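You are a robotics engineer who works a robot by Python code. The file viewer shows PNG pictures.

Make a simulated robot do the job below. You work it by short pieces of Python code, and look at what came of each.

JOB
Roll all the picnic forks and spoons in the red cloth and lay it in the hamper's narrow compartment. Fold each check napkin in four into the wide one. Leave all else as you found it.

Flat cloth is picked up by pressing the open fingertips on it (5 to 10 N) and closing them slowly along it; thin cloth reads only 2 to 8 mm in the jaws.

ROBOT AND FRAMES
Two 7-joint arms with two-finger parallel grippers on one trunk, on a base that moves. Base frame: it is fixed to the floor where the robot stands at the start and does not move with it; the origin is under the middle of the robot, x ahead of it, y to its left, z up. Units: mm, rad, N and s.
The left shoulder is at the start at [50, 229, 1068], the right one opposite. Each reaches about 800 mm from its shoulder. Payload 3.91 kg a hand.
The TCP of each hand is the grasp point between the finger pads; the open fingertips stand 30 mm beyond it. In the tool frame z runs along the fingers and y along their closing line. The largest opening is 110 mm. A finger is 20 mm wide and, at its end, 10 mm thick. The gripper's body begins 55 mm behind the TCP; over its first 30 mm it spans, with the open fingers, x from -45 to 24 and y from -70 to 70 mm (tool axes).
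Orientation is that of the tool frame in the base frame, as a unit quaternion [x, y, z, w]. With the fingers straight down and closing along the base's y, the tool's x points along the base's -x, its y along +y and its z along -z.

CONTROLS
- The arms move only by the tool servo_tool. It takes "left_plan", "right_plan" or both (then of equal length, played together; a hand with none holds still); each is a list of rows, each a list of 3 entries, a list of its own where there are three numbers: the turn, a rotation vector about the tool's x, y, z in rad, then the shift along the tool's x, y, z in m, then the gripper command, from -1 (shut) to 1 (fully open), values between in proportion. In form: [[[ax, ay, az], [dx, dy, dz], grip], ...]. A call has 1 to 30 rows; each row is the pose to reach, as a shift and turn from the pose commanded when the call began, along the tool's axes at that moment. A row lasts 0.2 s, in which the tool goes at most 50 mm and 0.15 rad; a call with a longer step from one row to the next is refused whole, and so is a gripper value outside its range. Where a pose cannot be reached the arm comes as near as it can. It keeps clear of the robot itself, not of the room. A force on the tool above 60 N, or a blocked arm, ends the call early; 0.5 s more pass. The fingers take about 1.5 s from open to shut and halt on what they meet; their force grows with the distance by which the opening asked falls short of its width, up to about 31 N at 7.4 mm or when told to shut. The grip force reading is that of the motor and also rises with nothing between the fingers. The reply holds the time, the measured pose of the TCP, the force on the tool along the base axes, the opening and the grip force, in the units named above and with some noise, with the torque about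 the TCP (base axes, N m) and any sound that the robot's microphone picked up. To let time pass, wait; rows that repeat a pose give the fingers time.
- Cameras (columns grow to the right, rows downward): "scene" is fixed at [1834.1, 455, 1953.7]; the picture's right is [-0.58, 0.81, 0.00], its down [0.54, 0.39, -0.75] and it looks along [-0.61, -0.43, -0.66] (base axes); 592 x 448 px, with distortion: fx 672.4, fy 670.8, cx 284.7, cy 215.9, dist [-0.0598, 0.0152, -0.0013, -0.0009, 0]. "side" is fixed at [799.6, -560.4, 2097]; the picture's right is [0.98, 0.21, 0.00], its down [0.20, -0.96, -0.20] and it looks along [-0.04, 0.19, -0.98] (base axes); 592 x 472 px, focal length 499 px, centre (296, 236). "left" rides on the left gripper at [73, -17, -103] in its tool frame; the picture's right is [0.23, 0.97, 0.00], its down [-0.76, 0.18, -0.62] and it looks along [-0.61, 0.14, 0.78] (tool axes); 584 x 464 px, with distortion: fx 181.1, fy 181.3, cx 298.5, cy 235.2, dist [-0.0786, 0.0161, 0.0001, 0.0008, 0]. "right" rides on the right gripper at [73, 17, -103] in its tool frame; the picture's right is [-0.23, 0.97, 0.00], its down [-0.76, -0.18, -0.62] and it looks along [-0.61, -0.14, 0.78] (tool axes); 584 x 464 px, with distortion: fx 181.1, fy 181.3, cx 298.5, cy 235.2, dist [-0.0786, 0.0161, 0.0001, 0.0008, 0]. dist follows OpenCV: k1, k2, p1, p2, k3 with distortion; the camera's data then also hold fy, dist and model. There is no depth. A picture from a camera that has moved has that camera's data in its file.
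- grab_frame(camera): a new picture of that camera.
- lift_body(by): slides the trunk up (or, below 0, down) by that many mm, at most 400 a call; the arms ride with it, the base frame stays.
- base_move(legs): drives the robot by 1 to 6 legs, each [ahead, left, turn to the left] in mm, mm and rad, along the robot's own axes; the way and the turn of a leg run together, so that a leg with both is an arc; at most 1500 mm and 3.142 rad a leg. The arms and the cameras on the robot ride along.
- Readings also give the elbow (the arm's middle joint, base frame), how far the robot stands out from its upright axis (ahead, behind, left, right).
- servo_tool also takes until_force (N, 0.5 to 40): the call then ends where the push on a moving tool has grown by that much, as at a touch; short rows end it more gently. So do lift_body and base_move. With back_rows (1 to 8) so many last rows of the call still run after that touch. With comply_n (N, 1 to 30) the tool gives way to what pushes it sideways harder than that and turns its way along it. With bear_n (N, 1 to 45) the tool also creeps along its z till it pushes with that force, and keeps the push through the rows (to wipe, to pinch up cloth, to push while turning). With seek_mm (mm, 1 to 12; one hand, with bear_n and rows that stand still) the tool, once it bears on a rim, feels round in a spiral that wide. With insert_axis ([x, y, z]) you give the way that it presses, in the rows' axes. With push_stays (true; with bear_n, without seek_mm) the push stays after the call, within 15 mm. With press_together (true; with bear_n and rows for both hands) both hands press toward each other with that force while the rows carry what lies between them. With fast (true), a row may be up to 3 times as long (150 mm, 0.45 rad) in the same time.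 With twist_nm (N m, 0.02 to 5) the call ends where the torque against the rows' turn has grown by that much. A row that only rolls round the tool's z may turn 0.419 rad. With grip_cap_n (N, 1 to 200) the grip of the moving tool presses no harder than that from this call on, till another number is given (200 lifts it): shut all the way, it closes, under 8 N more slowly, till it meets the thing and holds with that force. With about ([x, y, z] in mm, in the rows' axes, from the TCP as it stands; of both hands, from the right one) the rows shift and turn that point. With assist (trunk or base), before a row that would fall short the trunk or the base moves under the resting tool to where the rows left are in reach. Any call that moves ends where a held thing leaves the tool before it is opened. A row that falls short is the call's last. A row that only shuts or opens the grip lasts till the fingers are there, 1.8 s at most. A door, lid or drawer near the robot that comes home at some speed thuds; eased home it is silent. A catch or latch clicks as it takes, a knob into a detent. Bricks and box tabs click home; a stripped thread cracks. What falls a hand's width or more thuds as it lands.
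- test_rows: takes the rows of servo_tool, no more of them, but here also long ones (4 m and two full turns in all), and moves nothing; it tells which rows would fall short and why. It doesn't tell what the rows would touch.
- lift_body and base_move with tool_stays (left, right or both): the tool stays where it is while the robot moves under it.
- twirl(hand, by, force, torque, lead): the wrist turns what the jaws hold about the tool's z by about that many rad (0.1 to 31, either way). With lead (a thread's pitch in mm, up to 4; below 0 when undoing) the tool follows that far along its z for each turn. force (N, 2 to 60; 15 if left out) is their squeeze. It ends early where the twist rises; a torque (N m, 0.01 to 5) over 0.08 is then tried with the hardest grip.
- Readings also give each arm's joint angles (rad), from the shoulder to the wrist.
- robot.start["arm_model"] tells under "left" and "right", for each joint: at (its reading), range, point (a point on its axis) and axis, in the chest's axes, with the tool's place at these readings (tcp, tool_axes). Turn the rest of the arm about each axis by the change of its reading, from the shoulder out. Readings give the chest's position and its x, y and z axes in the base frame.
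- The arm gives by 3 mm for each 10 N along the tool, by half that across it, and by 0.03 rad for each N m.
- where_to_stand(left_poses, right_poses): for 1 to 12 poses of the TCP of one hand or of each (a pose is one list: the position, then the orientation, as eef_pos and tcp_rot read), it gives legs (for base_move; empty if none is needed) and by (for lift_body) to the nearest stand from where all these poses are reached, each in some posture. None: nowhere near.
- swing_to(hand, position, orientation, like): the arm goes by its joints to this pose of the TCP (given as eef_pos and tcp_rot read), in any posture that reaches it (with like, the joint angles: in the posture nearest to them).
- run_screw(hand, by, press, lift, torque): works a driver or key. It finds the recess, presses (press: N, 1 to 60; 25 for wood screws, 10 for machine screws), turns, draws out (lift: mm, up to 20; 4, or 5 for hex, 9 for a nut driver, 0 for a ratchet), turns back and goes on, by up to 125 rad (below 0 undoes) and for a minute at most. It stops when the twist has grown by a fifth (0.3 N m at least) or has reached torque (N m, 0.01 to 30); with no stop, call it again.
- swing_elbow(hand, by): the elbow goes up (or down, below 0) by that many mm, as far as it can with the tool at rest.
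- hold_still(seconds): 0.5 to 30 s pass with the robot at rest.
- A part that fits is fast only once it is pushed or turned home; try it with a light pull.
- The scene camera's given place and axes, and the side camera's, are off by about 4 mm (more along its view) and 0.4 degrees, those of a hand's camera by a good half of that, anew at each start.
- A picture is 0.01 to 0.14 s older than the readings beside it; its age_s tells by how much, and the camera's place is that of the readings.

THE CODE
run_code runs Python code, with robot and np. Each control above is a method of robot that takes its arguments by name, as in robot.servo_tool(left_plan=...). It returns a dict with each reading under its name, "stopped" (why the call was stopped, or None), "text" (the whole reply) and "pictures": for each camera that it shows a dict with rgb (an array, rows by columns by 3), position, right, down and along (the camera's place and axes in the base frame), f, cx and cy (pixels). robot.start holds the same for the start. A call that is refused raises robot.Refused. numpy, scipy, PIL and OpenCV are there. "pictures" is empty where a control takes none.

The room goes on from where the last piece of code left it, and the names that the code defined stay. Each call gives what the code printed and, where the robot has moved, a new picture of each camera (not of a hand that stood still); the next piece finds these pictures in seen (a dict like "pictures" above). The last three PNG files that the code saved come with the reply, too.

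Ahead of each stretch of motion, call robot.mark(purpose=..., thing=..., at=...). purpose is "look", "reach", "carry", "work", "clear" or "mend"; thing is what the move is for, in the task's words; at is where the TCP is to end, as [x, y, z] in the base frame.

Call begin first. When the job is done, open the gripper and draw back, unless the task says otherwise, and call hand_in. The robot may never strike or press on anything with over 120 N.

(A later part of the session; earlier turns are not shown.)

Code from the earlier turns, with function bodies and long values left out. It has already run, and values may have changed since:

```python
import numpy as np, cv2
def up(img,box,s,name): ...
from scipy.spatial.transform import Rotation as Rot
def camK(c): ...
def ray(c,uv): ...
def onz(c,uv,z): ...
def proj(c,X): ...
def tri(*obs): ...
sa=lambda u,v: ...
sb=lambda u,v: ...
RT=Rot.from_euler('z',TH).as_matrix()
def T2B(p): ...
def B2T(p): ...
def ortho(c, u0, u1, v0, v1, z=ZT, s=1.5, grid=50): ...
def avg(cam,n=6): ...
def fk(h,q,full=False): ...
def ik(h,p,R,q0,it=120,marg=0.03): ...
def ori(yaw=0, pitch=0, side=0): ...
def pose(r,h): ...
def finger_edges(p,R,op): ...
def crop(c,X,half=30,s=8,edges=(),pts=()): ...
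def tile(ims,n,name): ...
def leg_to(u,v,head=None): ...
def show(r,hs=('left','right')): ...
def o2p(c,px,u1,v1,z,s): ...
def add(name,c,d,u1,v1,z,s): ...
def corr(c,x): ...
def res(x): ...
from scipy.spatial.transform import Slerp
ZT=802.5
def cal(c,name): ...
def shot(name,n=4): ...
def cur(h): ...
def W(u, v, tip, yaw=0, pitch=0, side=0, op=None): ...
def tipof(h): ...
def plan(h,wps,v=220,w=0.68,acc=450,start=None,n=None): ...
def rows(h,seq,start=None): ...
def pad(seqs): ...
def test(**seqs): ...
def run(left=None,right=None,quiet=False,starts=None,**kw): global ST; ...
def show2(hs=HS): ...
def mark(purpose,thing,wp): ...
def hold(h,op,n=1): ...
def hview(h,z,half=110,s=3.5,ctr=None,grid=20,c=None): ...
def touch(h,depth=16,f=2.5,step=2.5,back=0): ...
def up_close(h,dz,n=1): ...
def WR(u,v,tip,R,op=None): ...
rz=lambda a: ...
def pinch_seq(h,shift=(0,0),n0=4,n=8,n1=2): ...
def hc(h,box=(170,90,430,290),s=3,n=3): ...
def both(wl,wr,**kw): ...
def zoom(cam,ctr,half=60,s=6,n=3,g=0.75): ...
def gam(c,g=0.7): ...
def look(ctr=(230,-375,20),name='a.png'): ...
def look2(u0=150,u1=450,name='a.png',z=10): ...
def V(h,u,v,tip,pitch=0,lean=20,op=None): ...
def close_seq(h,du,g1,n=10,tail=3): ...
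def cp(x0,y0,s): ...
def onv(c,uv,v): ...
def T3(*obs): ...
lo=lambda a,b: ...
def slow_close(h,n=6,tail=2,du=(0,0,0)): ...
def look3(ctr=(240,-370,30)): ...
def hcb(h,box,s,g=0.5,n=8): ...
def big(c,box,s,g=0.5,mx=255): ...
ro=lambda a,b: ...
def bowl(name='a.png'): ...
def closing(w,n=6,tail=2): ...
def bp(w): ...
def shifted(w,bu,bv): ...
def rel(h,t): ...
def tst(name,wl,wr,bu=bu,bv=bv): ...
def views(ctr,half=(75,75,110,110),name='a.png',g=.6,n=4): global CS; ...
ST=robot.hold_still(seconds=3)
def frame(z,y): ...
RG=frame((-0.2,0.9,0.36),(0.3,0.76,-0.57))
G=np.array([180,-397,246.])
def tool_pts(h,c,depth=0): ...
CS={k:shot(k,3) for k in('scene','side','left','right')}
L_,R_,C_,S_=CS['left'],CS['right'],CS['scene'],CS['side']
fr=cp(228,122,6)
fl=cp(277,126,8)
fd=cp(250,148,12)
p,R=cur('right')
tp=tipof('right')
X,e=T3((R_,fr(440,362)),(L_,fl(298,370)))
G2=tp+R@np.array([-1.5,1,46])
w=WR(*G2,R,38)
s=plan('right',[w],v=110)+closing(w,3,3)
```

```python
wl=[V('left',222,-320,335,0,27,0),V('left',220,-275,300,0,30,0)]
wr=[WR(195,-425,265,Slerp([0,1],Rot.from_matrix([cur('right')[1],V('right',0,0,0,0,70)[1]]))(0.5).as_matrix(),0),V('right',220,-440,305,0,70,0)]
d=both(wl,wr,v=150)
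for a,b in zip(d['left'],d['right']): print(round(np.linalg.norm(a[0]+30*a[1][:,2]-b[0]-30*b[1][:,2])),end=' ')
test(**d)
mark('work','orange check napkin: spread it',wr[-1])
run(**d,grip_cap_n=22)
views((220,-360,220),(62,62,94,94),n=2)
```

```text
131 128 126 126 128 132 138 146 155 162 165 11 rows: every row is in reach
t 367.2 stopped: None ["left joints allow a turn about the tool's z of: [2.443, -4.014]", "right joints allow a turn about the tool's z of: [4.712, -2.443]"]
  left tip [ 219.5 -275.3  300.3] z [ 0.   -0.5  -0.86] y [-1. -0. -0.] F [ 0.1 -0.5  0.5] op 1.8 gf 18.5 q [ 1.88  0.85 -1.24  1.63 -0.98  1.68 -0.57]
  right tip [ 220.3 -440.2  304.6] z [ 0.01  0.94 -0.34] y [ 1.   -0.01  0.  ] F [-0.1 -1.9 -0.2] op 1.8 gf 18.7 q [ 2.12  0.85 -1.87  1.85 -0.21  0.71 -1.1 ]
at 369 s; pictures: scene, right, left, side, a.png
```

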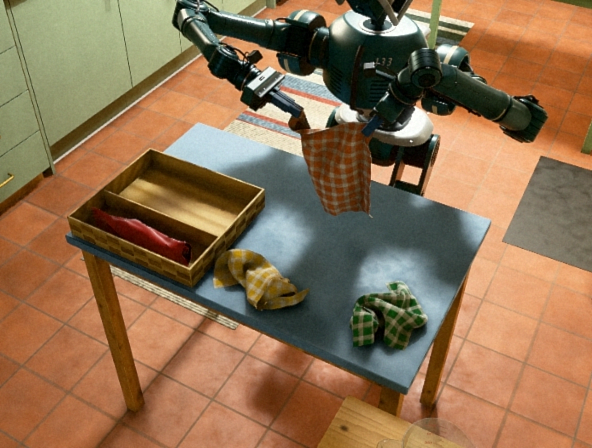

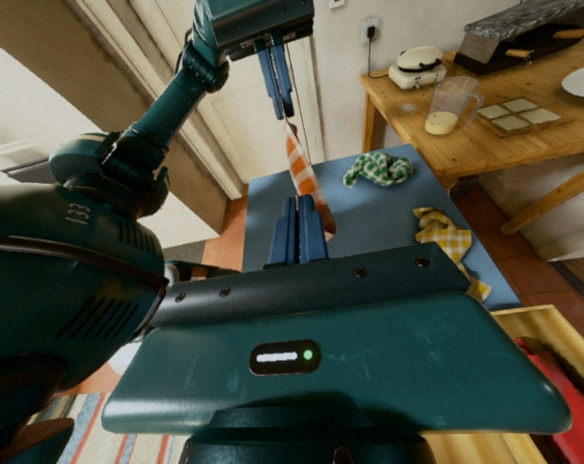

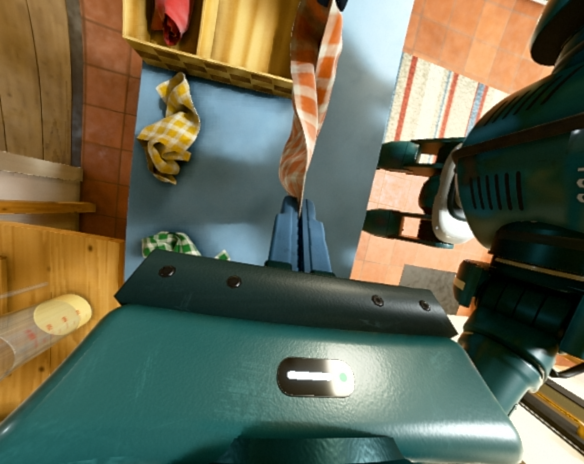

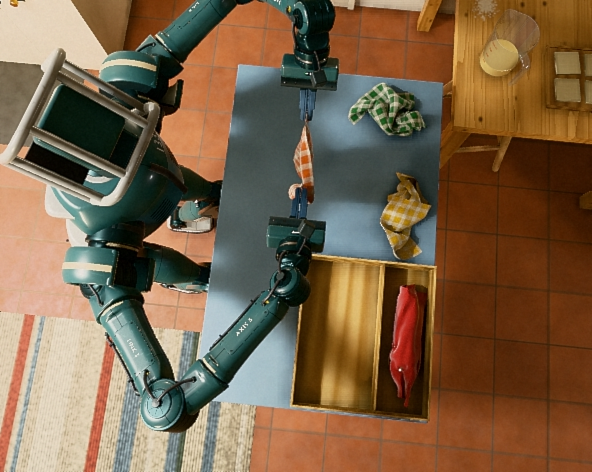

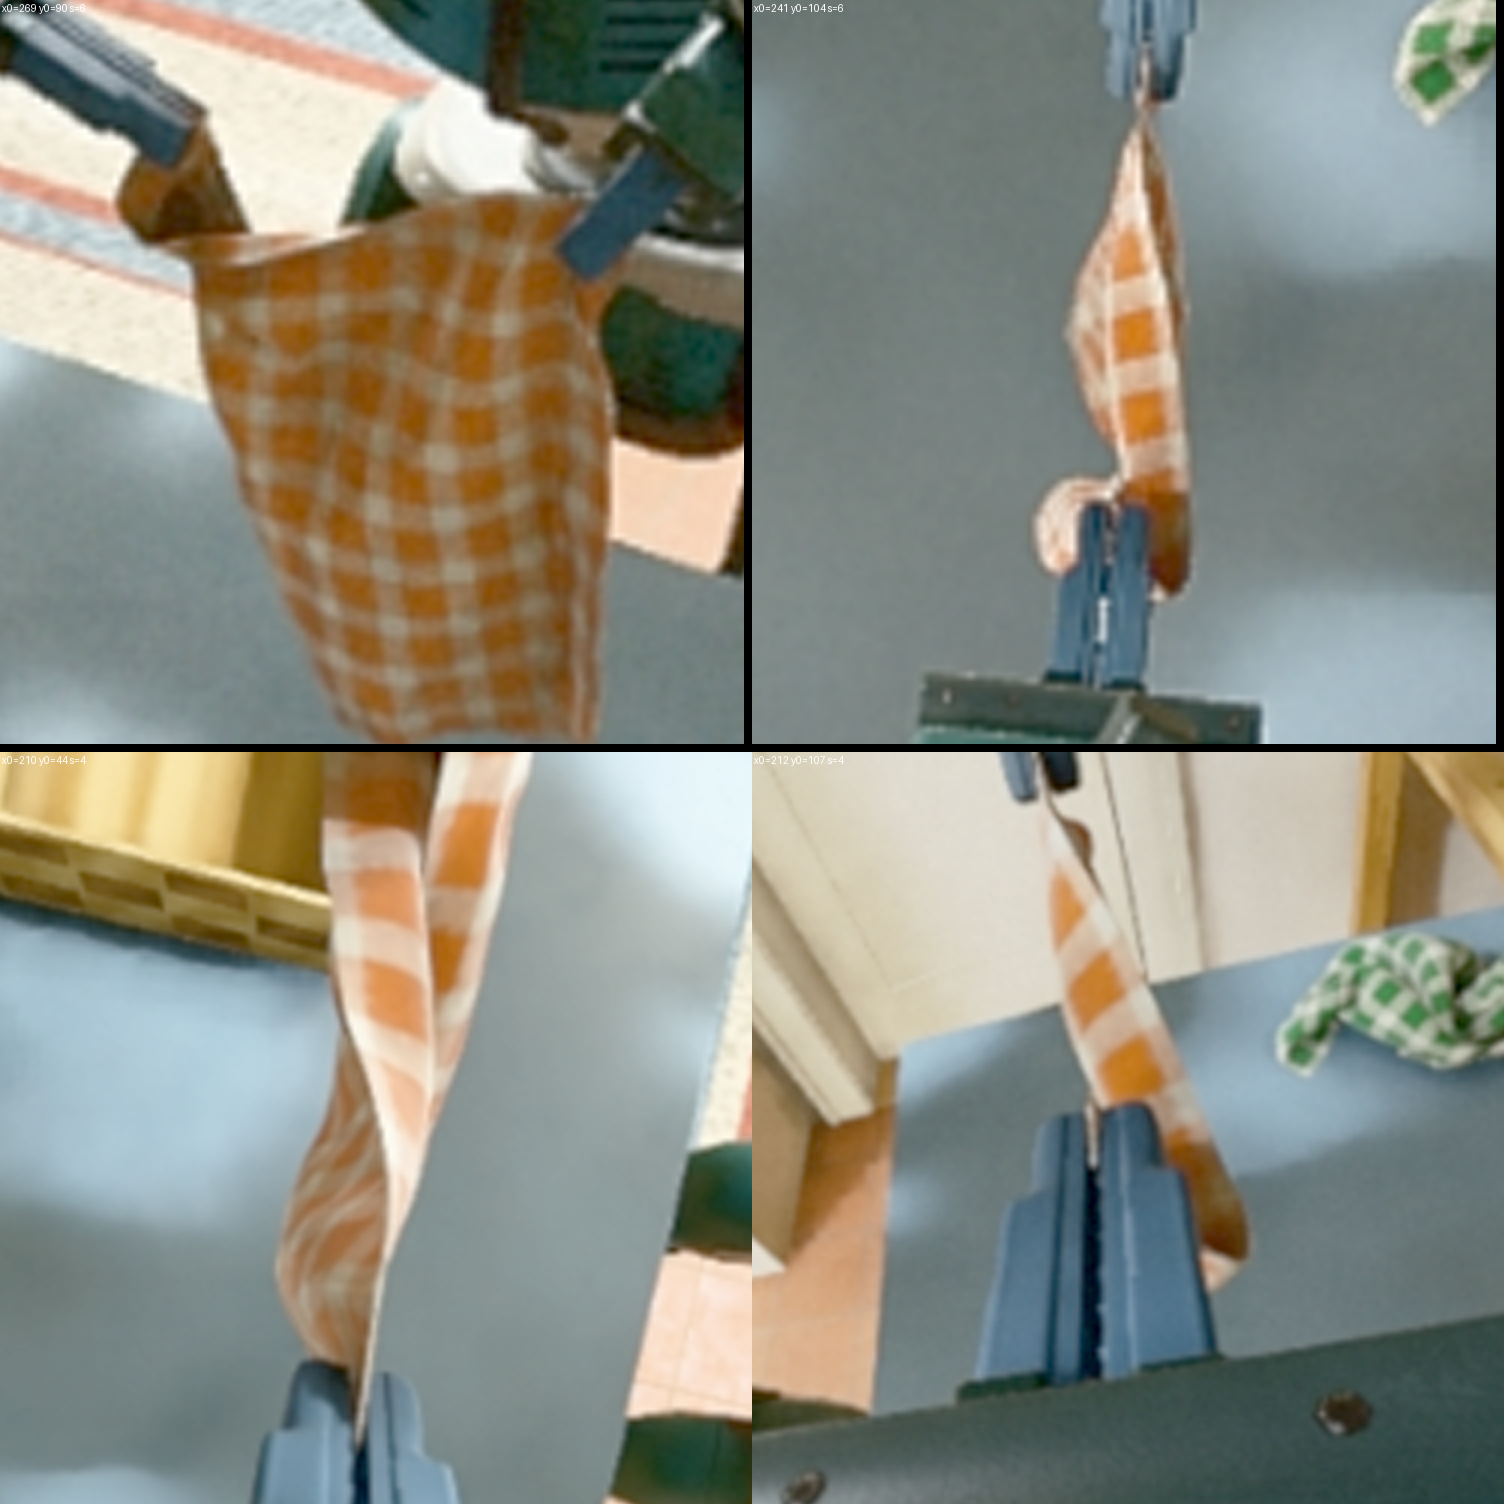

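```python
CS={k:shot(k,8 if k in('scene','side') else 3) for k in('scene','side','left','right')}
L_,R_,C_,S_=CS['left'],CS['right'],CS['scene'],CS['side']
X=T2B([220,-430,ZT+275])
tile([crop(gam(C_,.5),X,25,16),crop(gam(S_,.6),X,25,16),crop(gam(L_,.6),T2B([220,-400,ZT+270]),66,6),crop(gam(R_,.6),X,66,6)],2,'a.png')
```

```text
at 369 s; pictures: a.png
```

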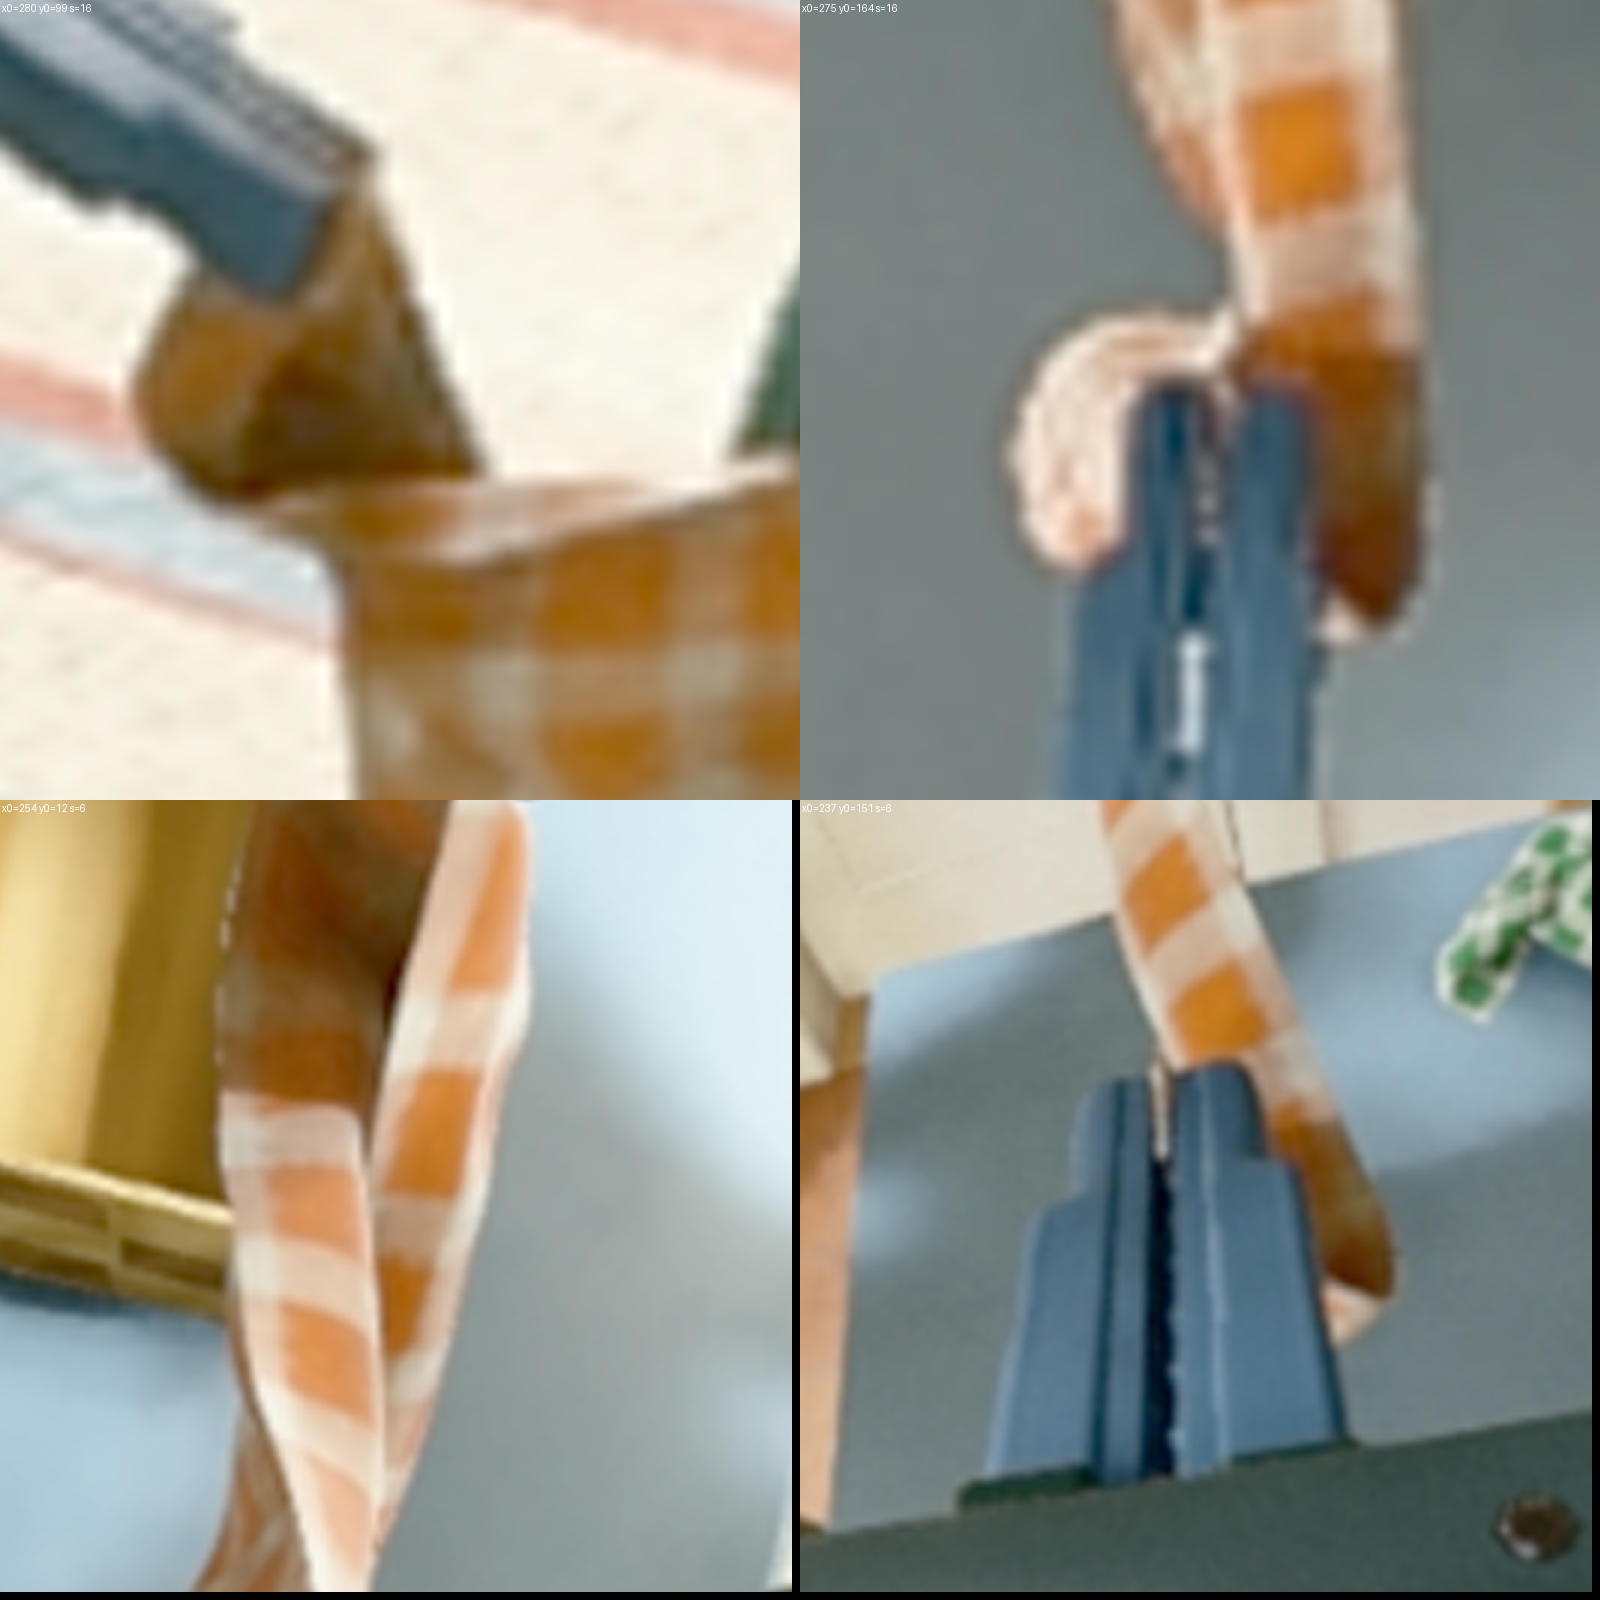

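```python
def Y(u,v,tip,yaw,pitch=0,side=0,op=None): return W(u,v,tip,yaw,pitch,side,op)
for yw in(40,50,60,70):
    wl=[V('left',220,-262,292,0,25,0)]
    wr=[W(218,-445,305,-50,0,42,0),W(216,-455,298,0,0,22,0),W(216,-465,292,yw,0,15,0)]
    d=both(wl,wr,v=150);print(yw,end=' ');test(**d)
    d=both(wl+[V('left',330,-262,90,0,20,0),V('left',200,-262,20,20,20,0)],wr+[W(330,-465,90,yw,0,15,0),W(200,-465,20,yw,20,15,0)],v=150);print('   fold',end=' ');test(**d)
```

```text
40 20 rows: every row is in reach
   fold 33 rows: every row is in reach
50 21 rows: every row is in reach
   fold 34 rows: right hand would fall short: row 14 (row 14: joint 7 at its end (1 is at the shoulder); short by 47.0 mm and 0.0 rad; another posture of the arm reaches the last pose; with assist the robot looks for a place from which the rows are in reach)
60 22 rows: every row is in reach
   fold 36 rows: right hand would fall short: row 13, 14, 15, 16 (row 13: joint 7 at its end (1 is at the shoulder); short by 29.0 mm and 0.017 rad; another posture of the arm reaches the last pose; with assist the robot looks for a place from which the rows are in reach)
70 24 rows: every row is in reach
   fold 37 rows: right hand would fall short: row 13, 14, 15, 16, 17, 18 (row 13: joint 6, 7 at its end (1 is at the shoulder); short by 59.0 mm and 0.017 rad; another posture of the arm reaches the last pose; with assist the robot looks for a place from which the rows are in reach)
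at 369 s; pictures: scene, side
```

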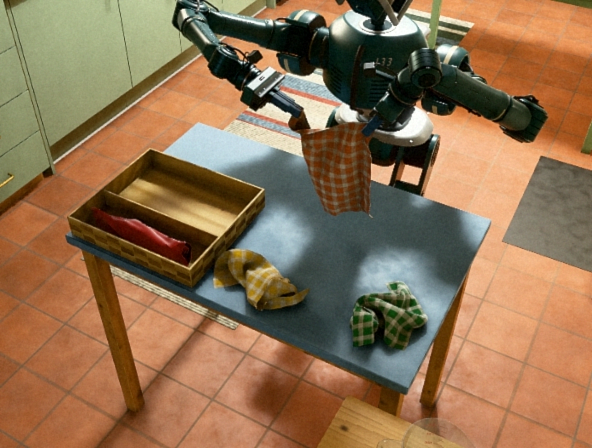

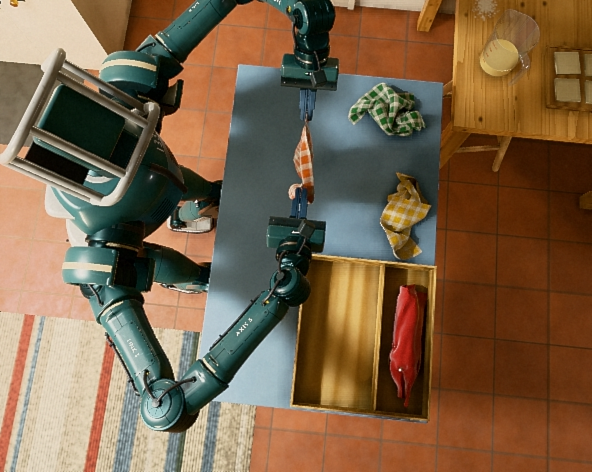

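```python
wl=[V('left',215,-255,296,0,27,0),V('left',210,-228,290,0,25,0)]
wr=[W(214,-425,303,-50,0,42,0),W(210,-422,296,0,0,22,0),W(208,-424,290,58,0,12,0)]
d=both(wl,wr,v=150);test(**d)
for a,b in zip(d['left'],d['right']): print(round(np.linalg.norm(a[0]+30*a[1][:,2]-b[0]-30*b[1][:,2])),end=' ')
mark('work','orange check napkin: untwist and spread it',wr[-1])
run(**d)
views((210,-330,190),(75,62,125,125),n=2)
```

```text
22 rows: every row is in reach
164 162 160 159 159 159 161 163 165 168 171 175 178 181 183 186 188 190 192 194 195 196 t 374.1 stopped: None ["left joints allow a turn about the tool's z of: [2.443, -3.84]", "right joints allow a turn about the tool's z of: [6.283, -0.175]"]
  left tip [ 210.2 -227.8  289.9] z [ 0.   -0.42 -0.91] y [-1. -0. -0.] F [ 0.1 -0.6  0.4] op 1.8 gf 18.7 q [ 1.91  0.94 -1.27  1.66 -0.99  1.78 -0.63]
  right tip [ 208.1 -424.1  290.2] z [-0.    0.21 -0.98] y [-0.85  0.52  0.11] F [ 0.3 -0.1 -0.3] op 1.8 gf 18.8 q [ 2.18  0.31 -1.6   1.45 -0.92  1.6  -2.96]
at 375 s; pictures: scene, right, left, side, a.png
```

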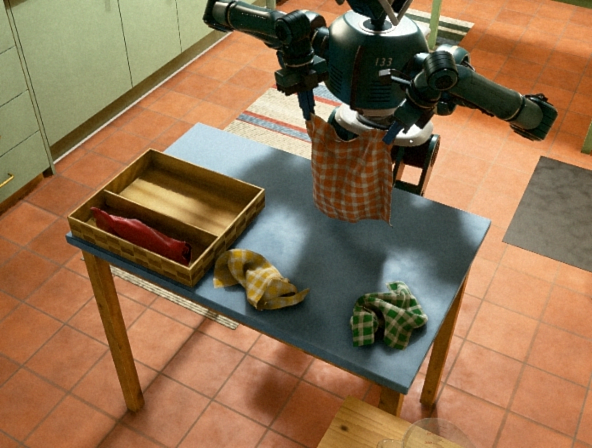

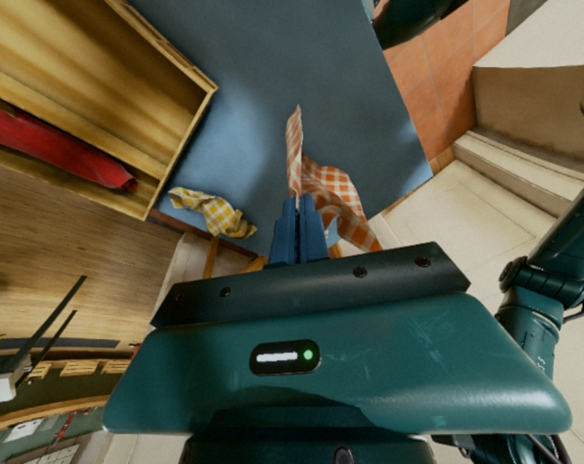

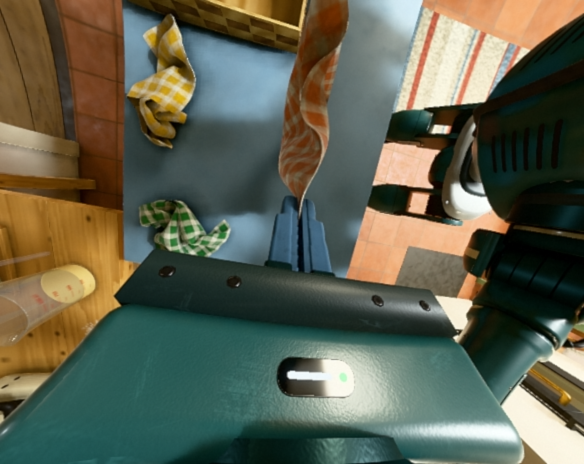

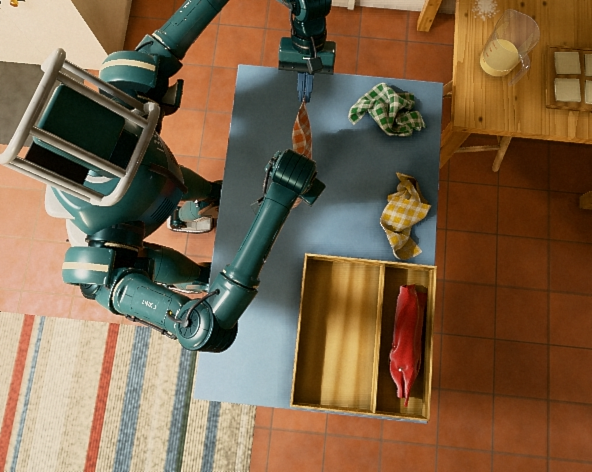

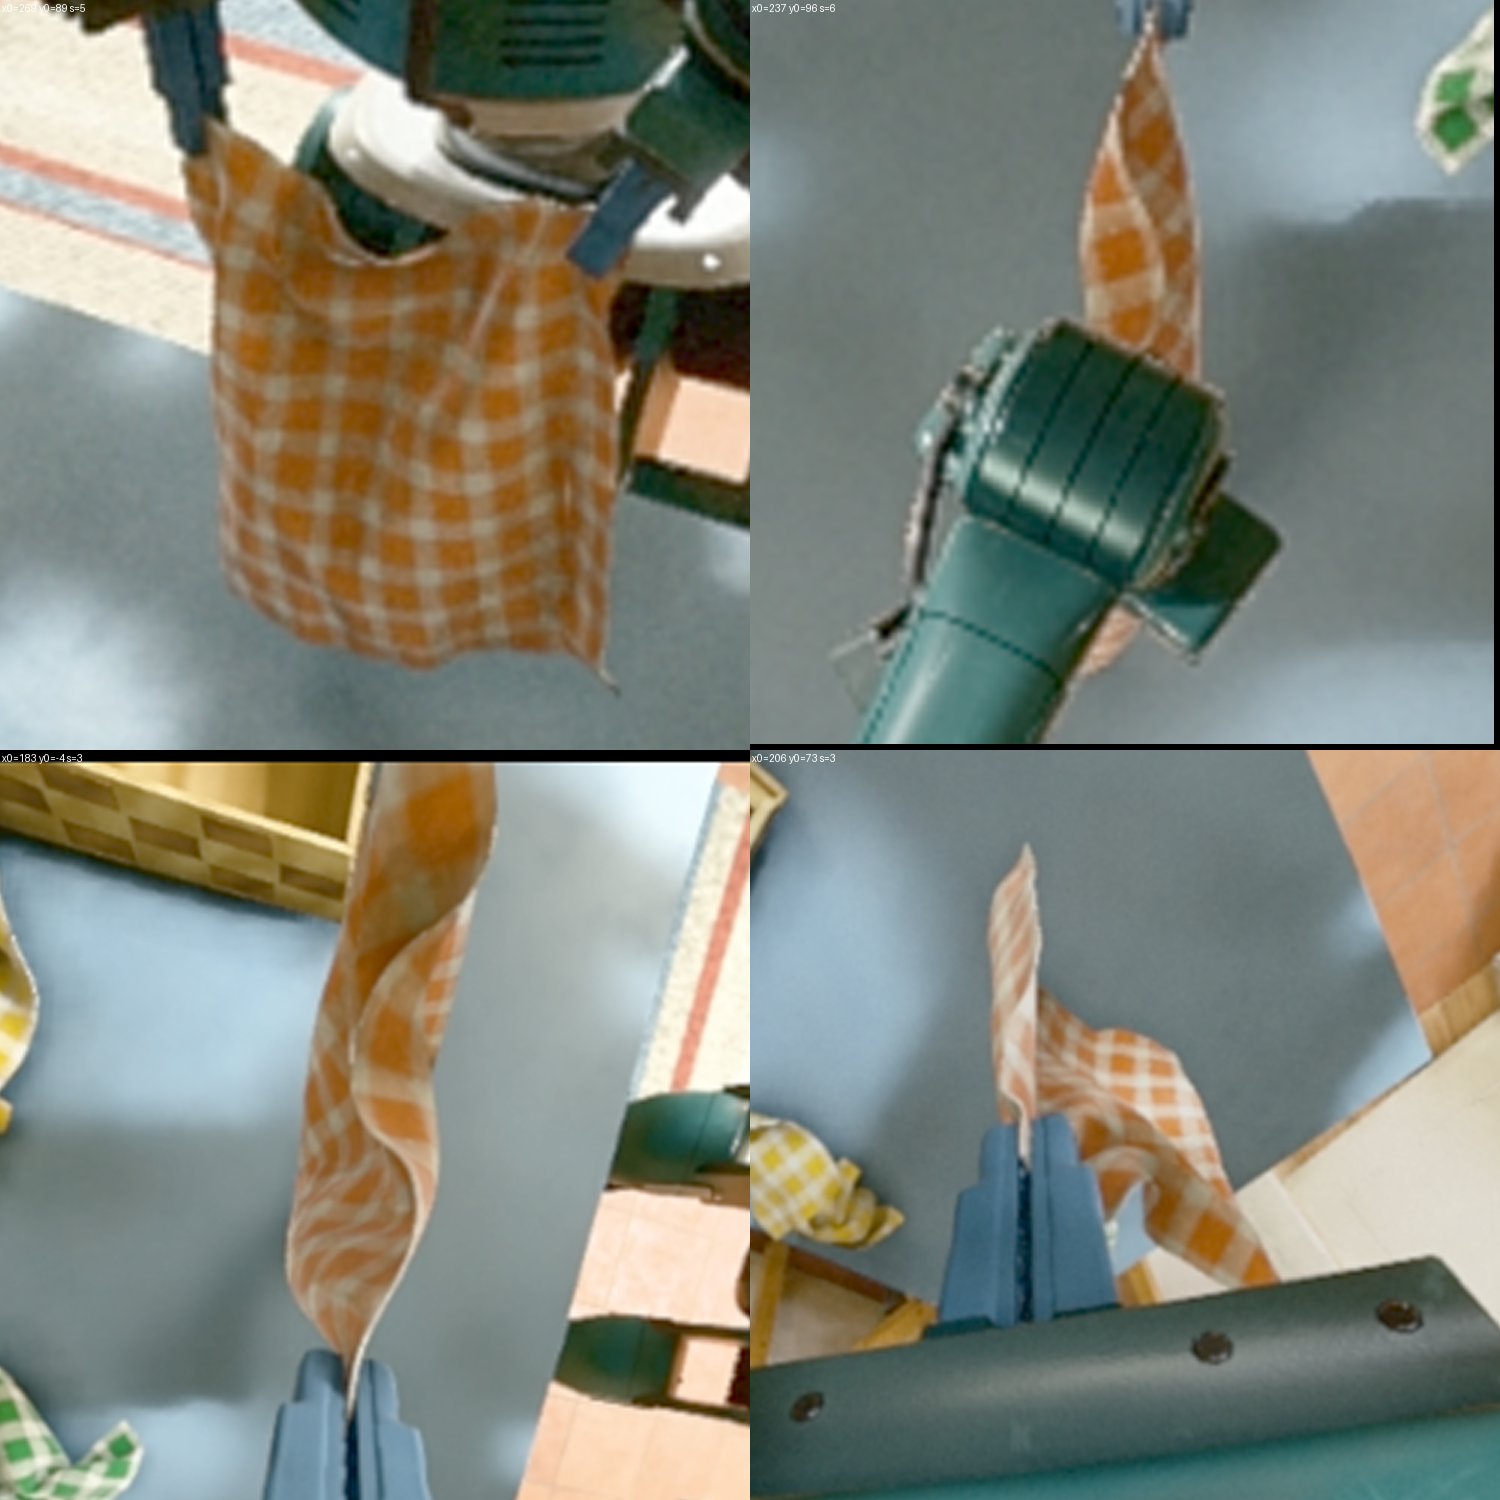

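```python
def onu(c,uv,u):
    p,d=ray(c,uv);p=B2T(p);d=d@RT;return p+d*(u-p[0])/d[0]-[0,0,ZT]
fs=cp(269,89,5);C_=CS['scene']
for px in[(225,585),(320,640),(430,665),(560,645),(618,692),(210,120),(590,208)]:print(px,onu(C_,fs(*px),208).round())
wl=[V('left',210,-208,290,0,25,0)];wr=[W(208,-442,290,56,0,12,0)]
d=both(wl,wr,v=18);print(len(d['left']))
mark('work','orange check napkin: spread it',wr[-1])
run(**d,until_force=2.0)
views((210,-330,170),(75,62,125,125),n=3)
```

```text
(225, 585) [ 208. -406.   28.]
(320, 640) [ 208. -351.   14.]
(430, 665) [ 208. -290.   23.]
(560, 645) [ 208. -224.   66.]
(618, 692) [ 208. -192.   49.]
(210, 120) [ 208. -422.  303.]
(590, 208) [ 208. -236.  317.]
6
t 376.2 stopped: None ["left joints allow a turn about the tool's z of: [2.443, -3.84]", "right joints allow a turn about the tool's z of: [6.283, -0.175]"]
  left tip [ 209.4 -208.   289.9] z [ 0.   -0.42 -0.91] y [-1. -0. -0.] F [ 0.1 -0.9  0.6] op 1.8 gf 18.8 q [ 1.9   0.97 -1.26  1.64 -0.99  1.81 -0.67]
  right tip [ 208.  -441.7  289.7] z [ 0.    0.21 -0.98] y [-0.83  0.54  0.12] F [ 0.1  0.1 -0.6] op 1.8 gf 18.6 q [ 2.2   0.37 -1.62  1.49 -0.91  1.59 -2.94]
at 377 s; pictures: scene, right, left, side, a.png
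```

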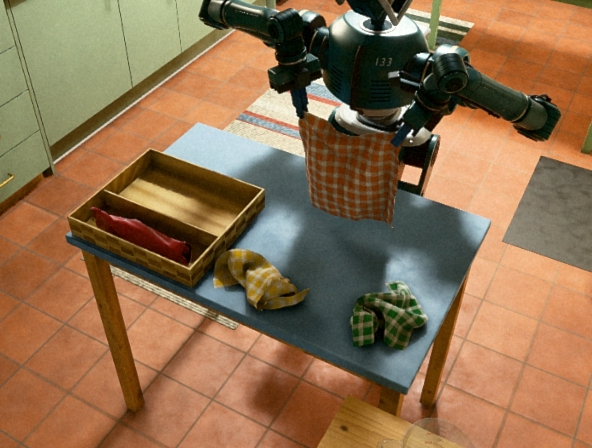

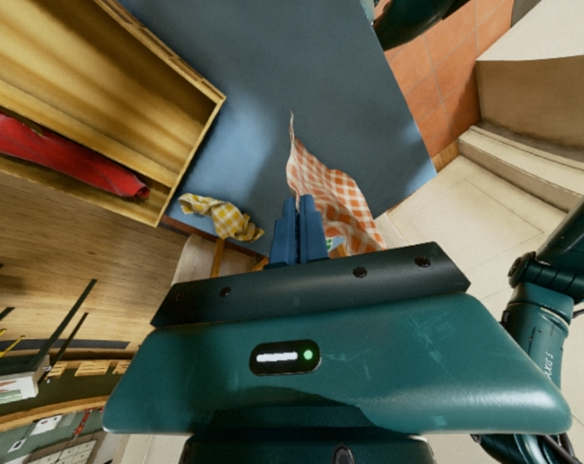

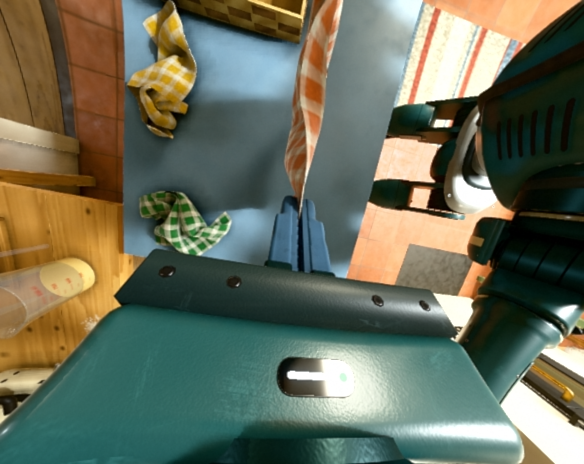

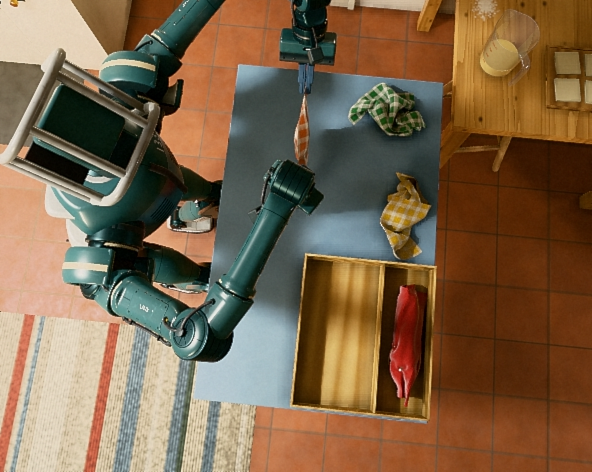

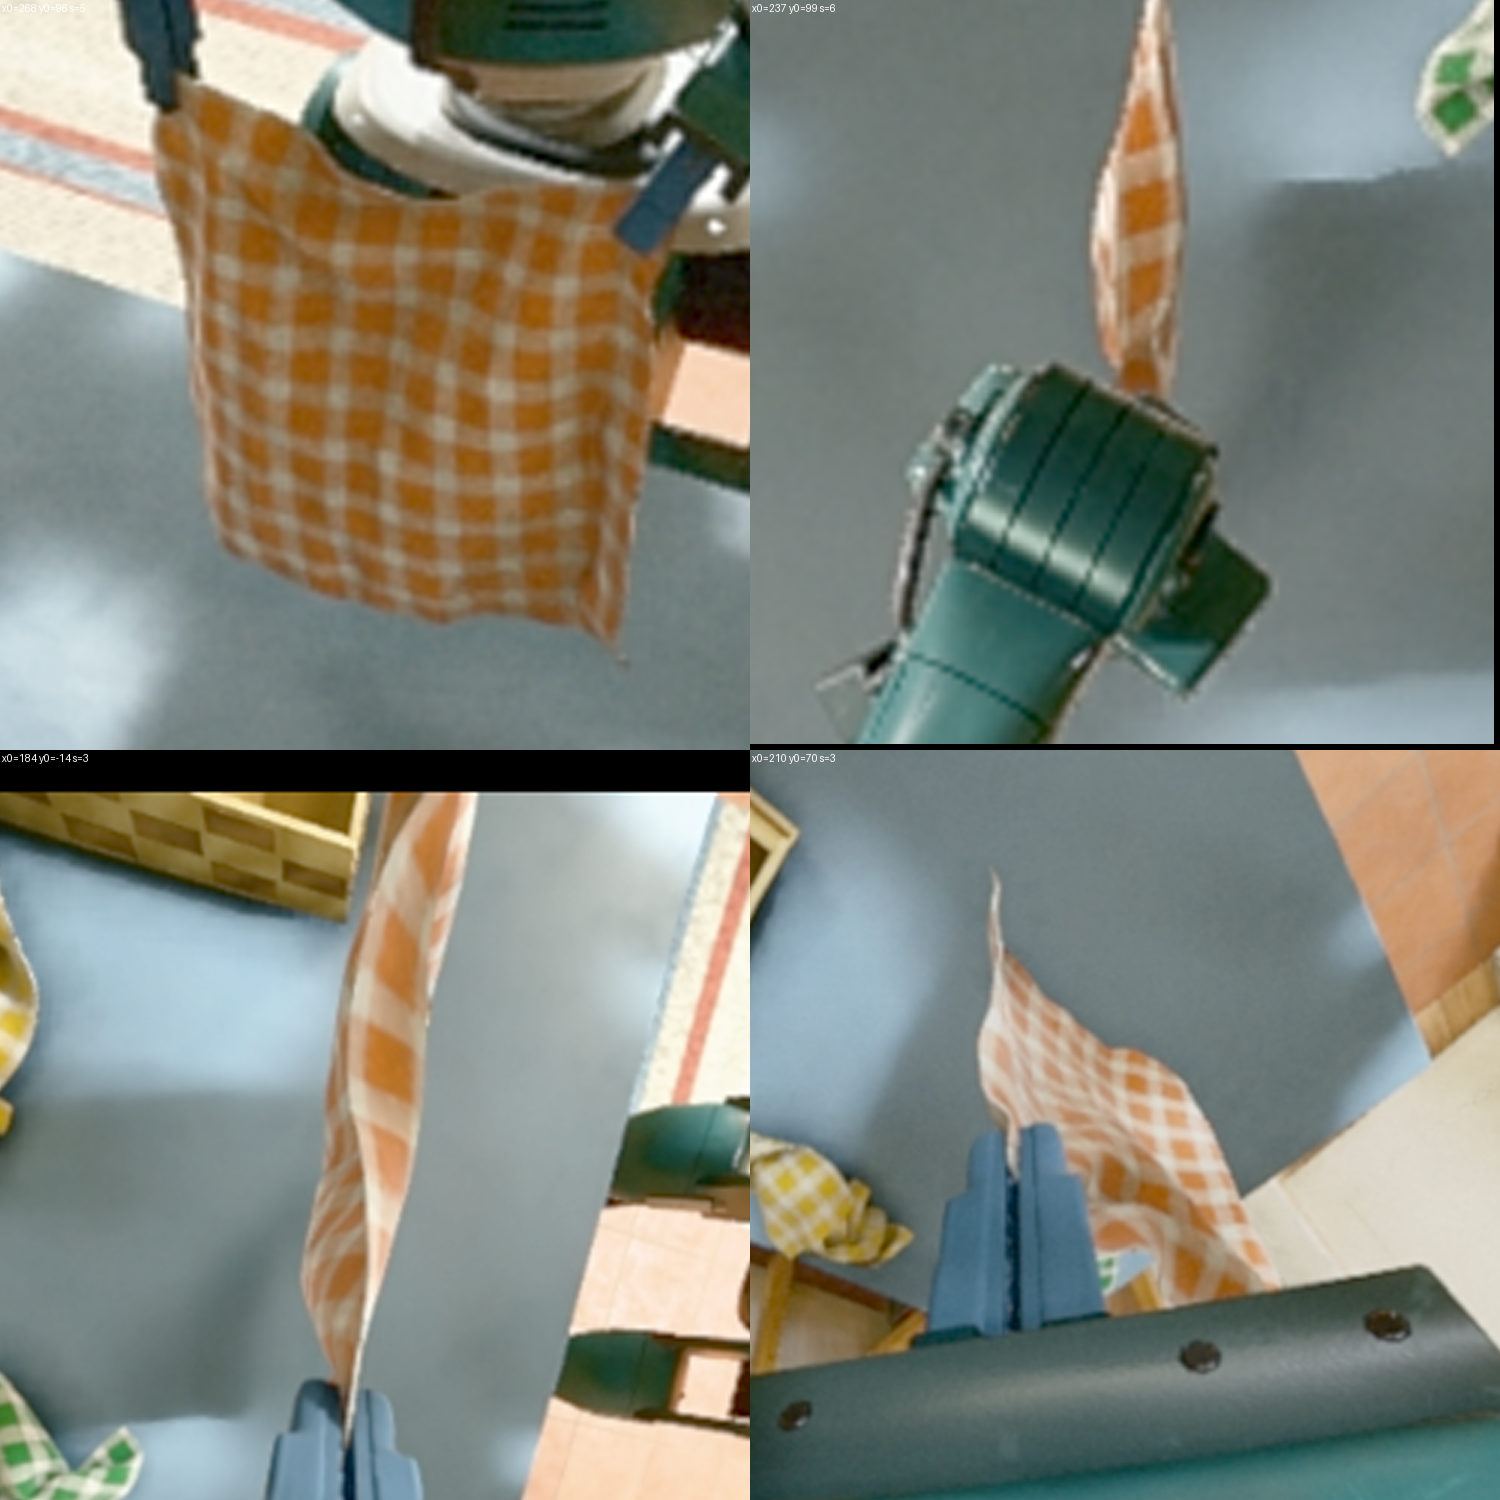

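```python
path=[(192,268,0),(205,235,0),(270,175,0),(335,120,0),(368,90,2)]
wl=[V('left',u,-206,h,p,22,0) for u,h,p in path]
wr=[W(u,-443,h+2,yw,p,12,0) for (u,h,p),yw in zip(path,(52,48,43,40,38))]
d=both(wl,wr,v=130,acc=300);test(**d)
mark('work','orange check napkin: first fold',wr[-1])
run(**d)
def flat(u0=130,u1=430,v0=-500,v1=-150,z=3,s=2.4,name='a.png',g=.65):
    global CS
    CS={k:shot(k,4 if k in('scene','side') else 2) for k in('side','scene','left','right')}
    tile([ortho(gam(c,g),u0,u1,v0,v1,z=ZT+z,s=s,grid=50) for c in CS.values()],2,name)
flat()
```

```text
13 rows: every row is in reach
t 380.2 stopped: None ["left joints allow a turn about the tool's z of: [1.92, -4.189]", "right joints allow a turn about the tool's z of: [6.283, 0.0]"]
  left tip [ 368.4 -208.3   90.4] z [ 0.03 -0.38 -0.92] y [-1.    0.01 -0.03] F [ 0.  -0.6  0.6] op 1.8 gf 18.8 q [ 1.56  0.71 -1.42  1.18 -1.3   1.5  -1.12]
  right tip [ 367.6 -444.4   91.6] z [ 0.03  0.21 -0.98] y [-0.61  0.78  0.14] F [ 0.1 -0.1 -0.7] op 1.8 gf 18.7 q [ 1.81  0.18 -1.85  1.03 -1.13  1.32 -3.01]
at 381 s; pictures: scene, right, left, side, a.png
```

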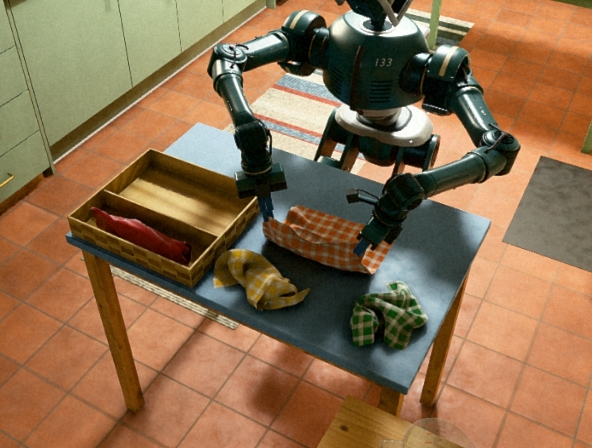

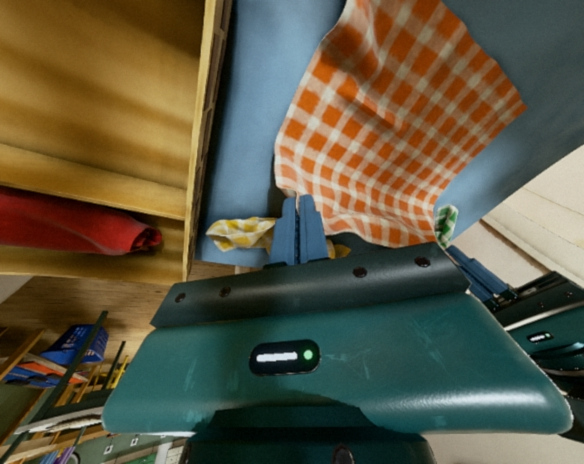

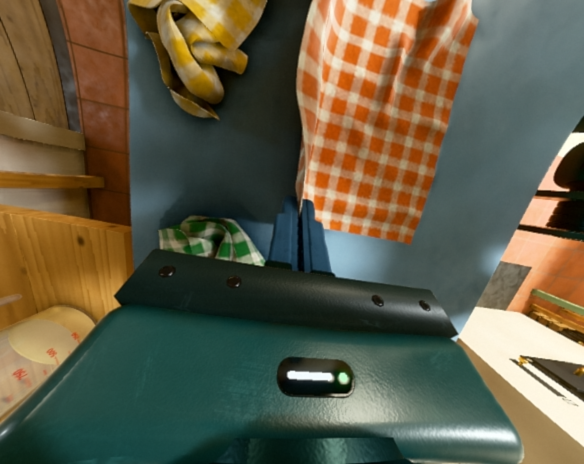

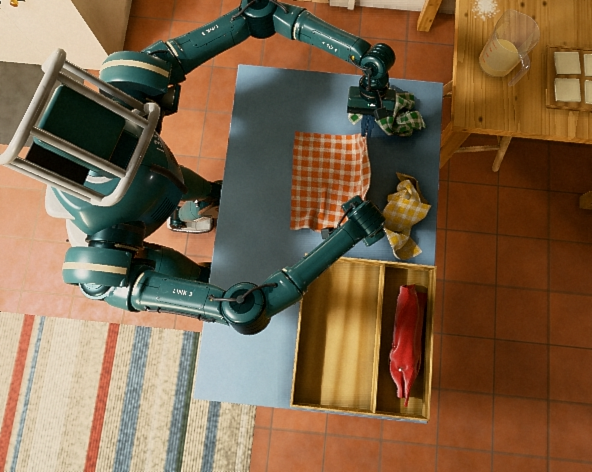

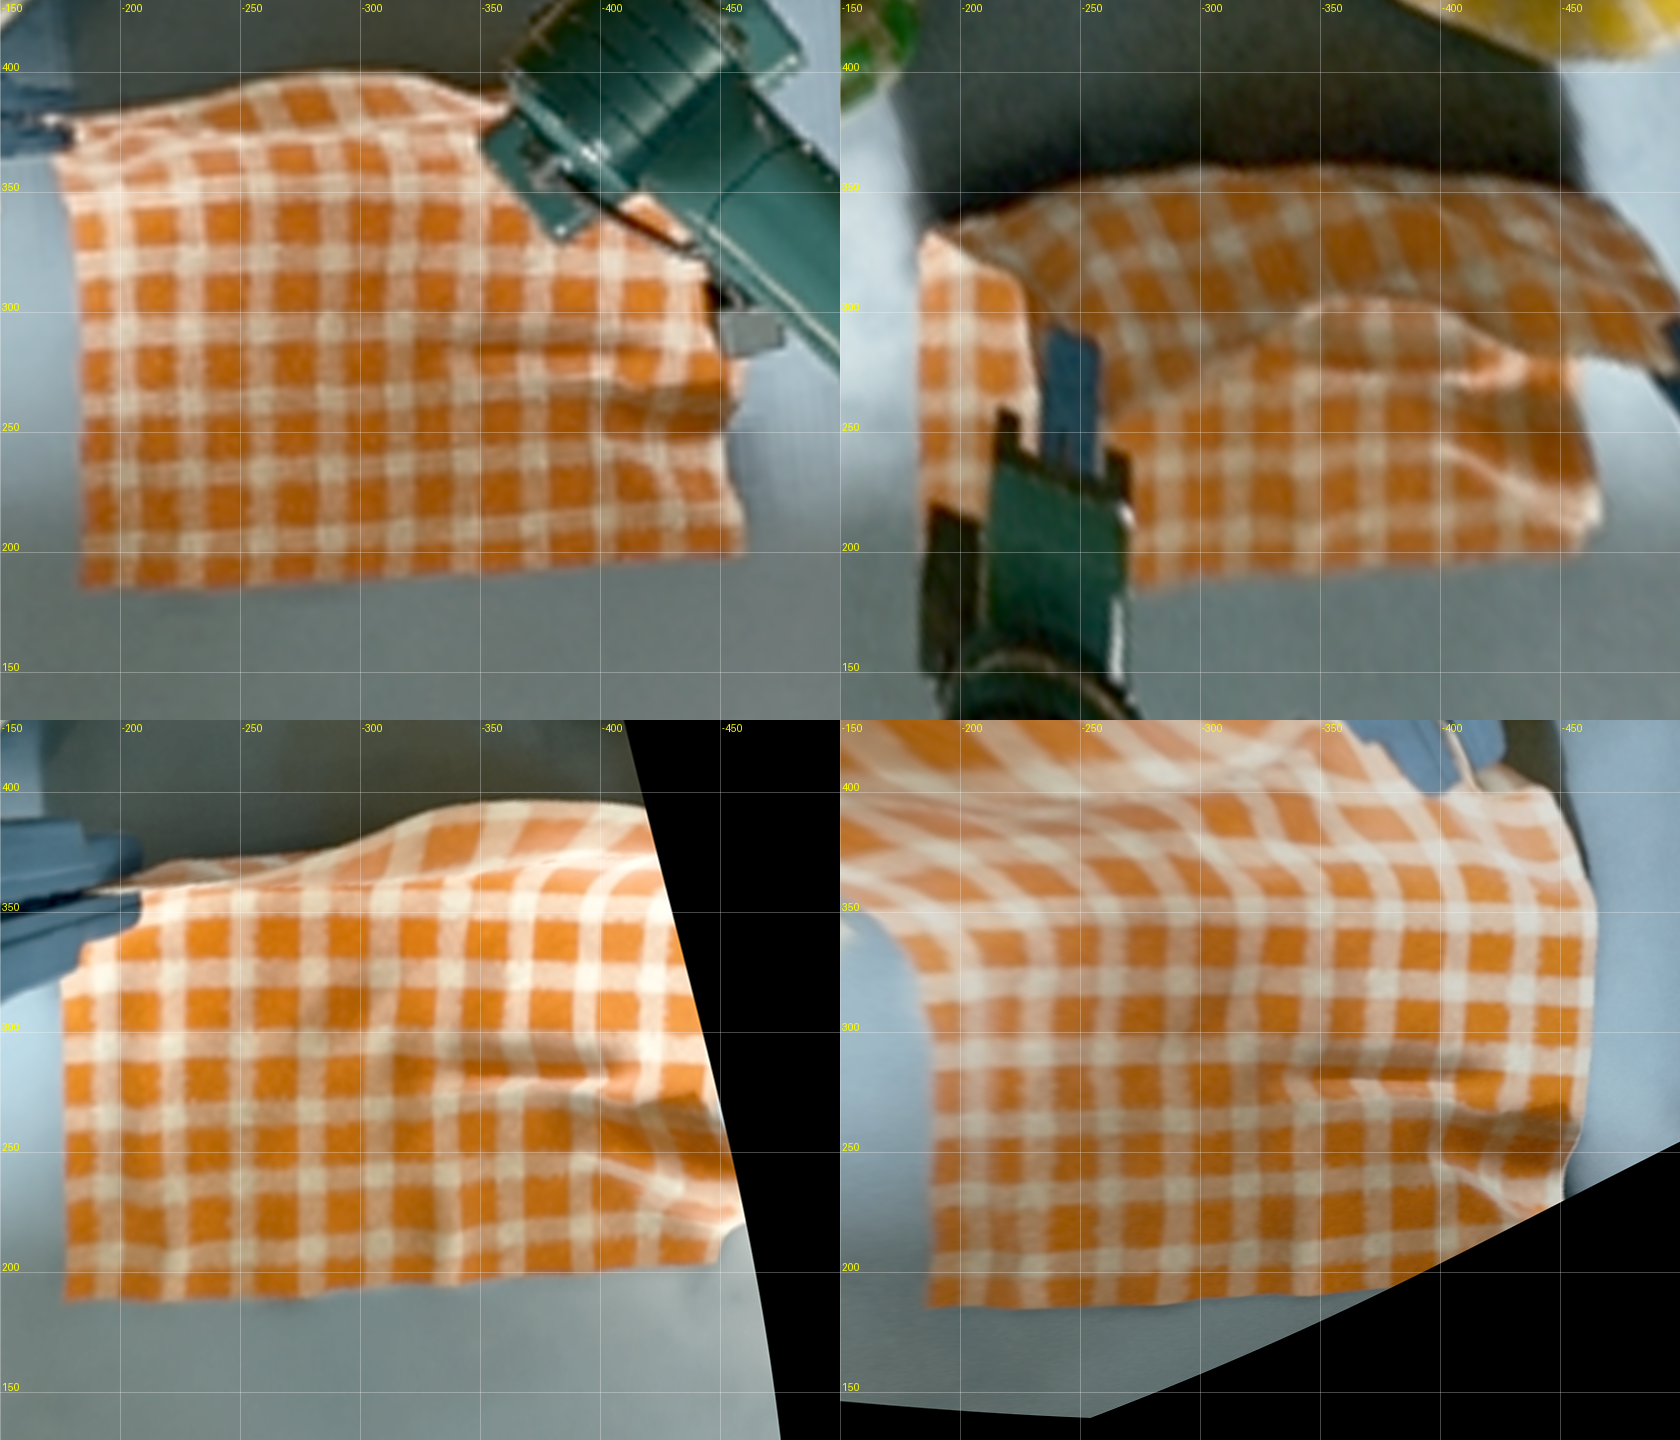

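```python
pl=[(328,-204,104,8),(278,-202,92,16),(236,-200,58,25),(209,-198,14,32)]
pr=[(334,-445,104,6,38),(286,-446,92,12,40),(246,-446,58,18,44),(220,-446,16,24,48)]
wl=[V('left',u,v,h,p,16,0) for u,v,h,p in pl]
wr=[W(u,v,h,yw,p,8,0) for u,v,h,p,yw in pr]
d=both(wl,wr,v=120,acc=300);test(**d)
```

```text
11 rows: every row is in reach
at 381 s; pictures: scene, side
```

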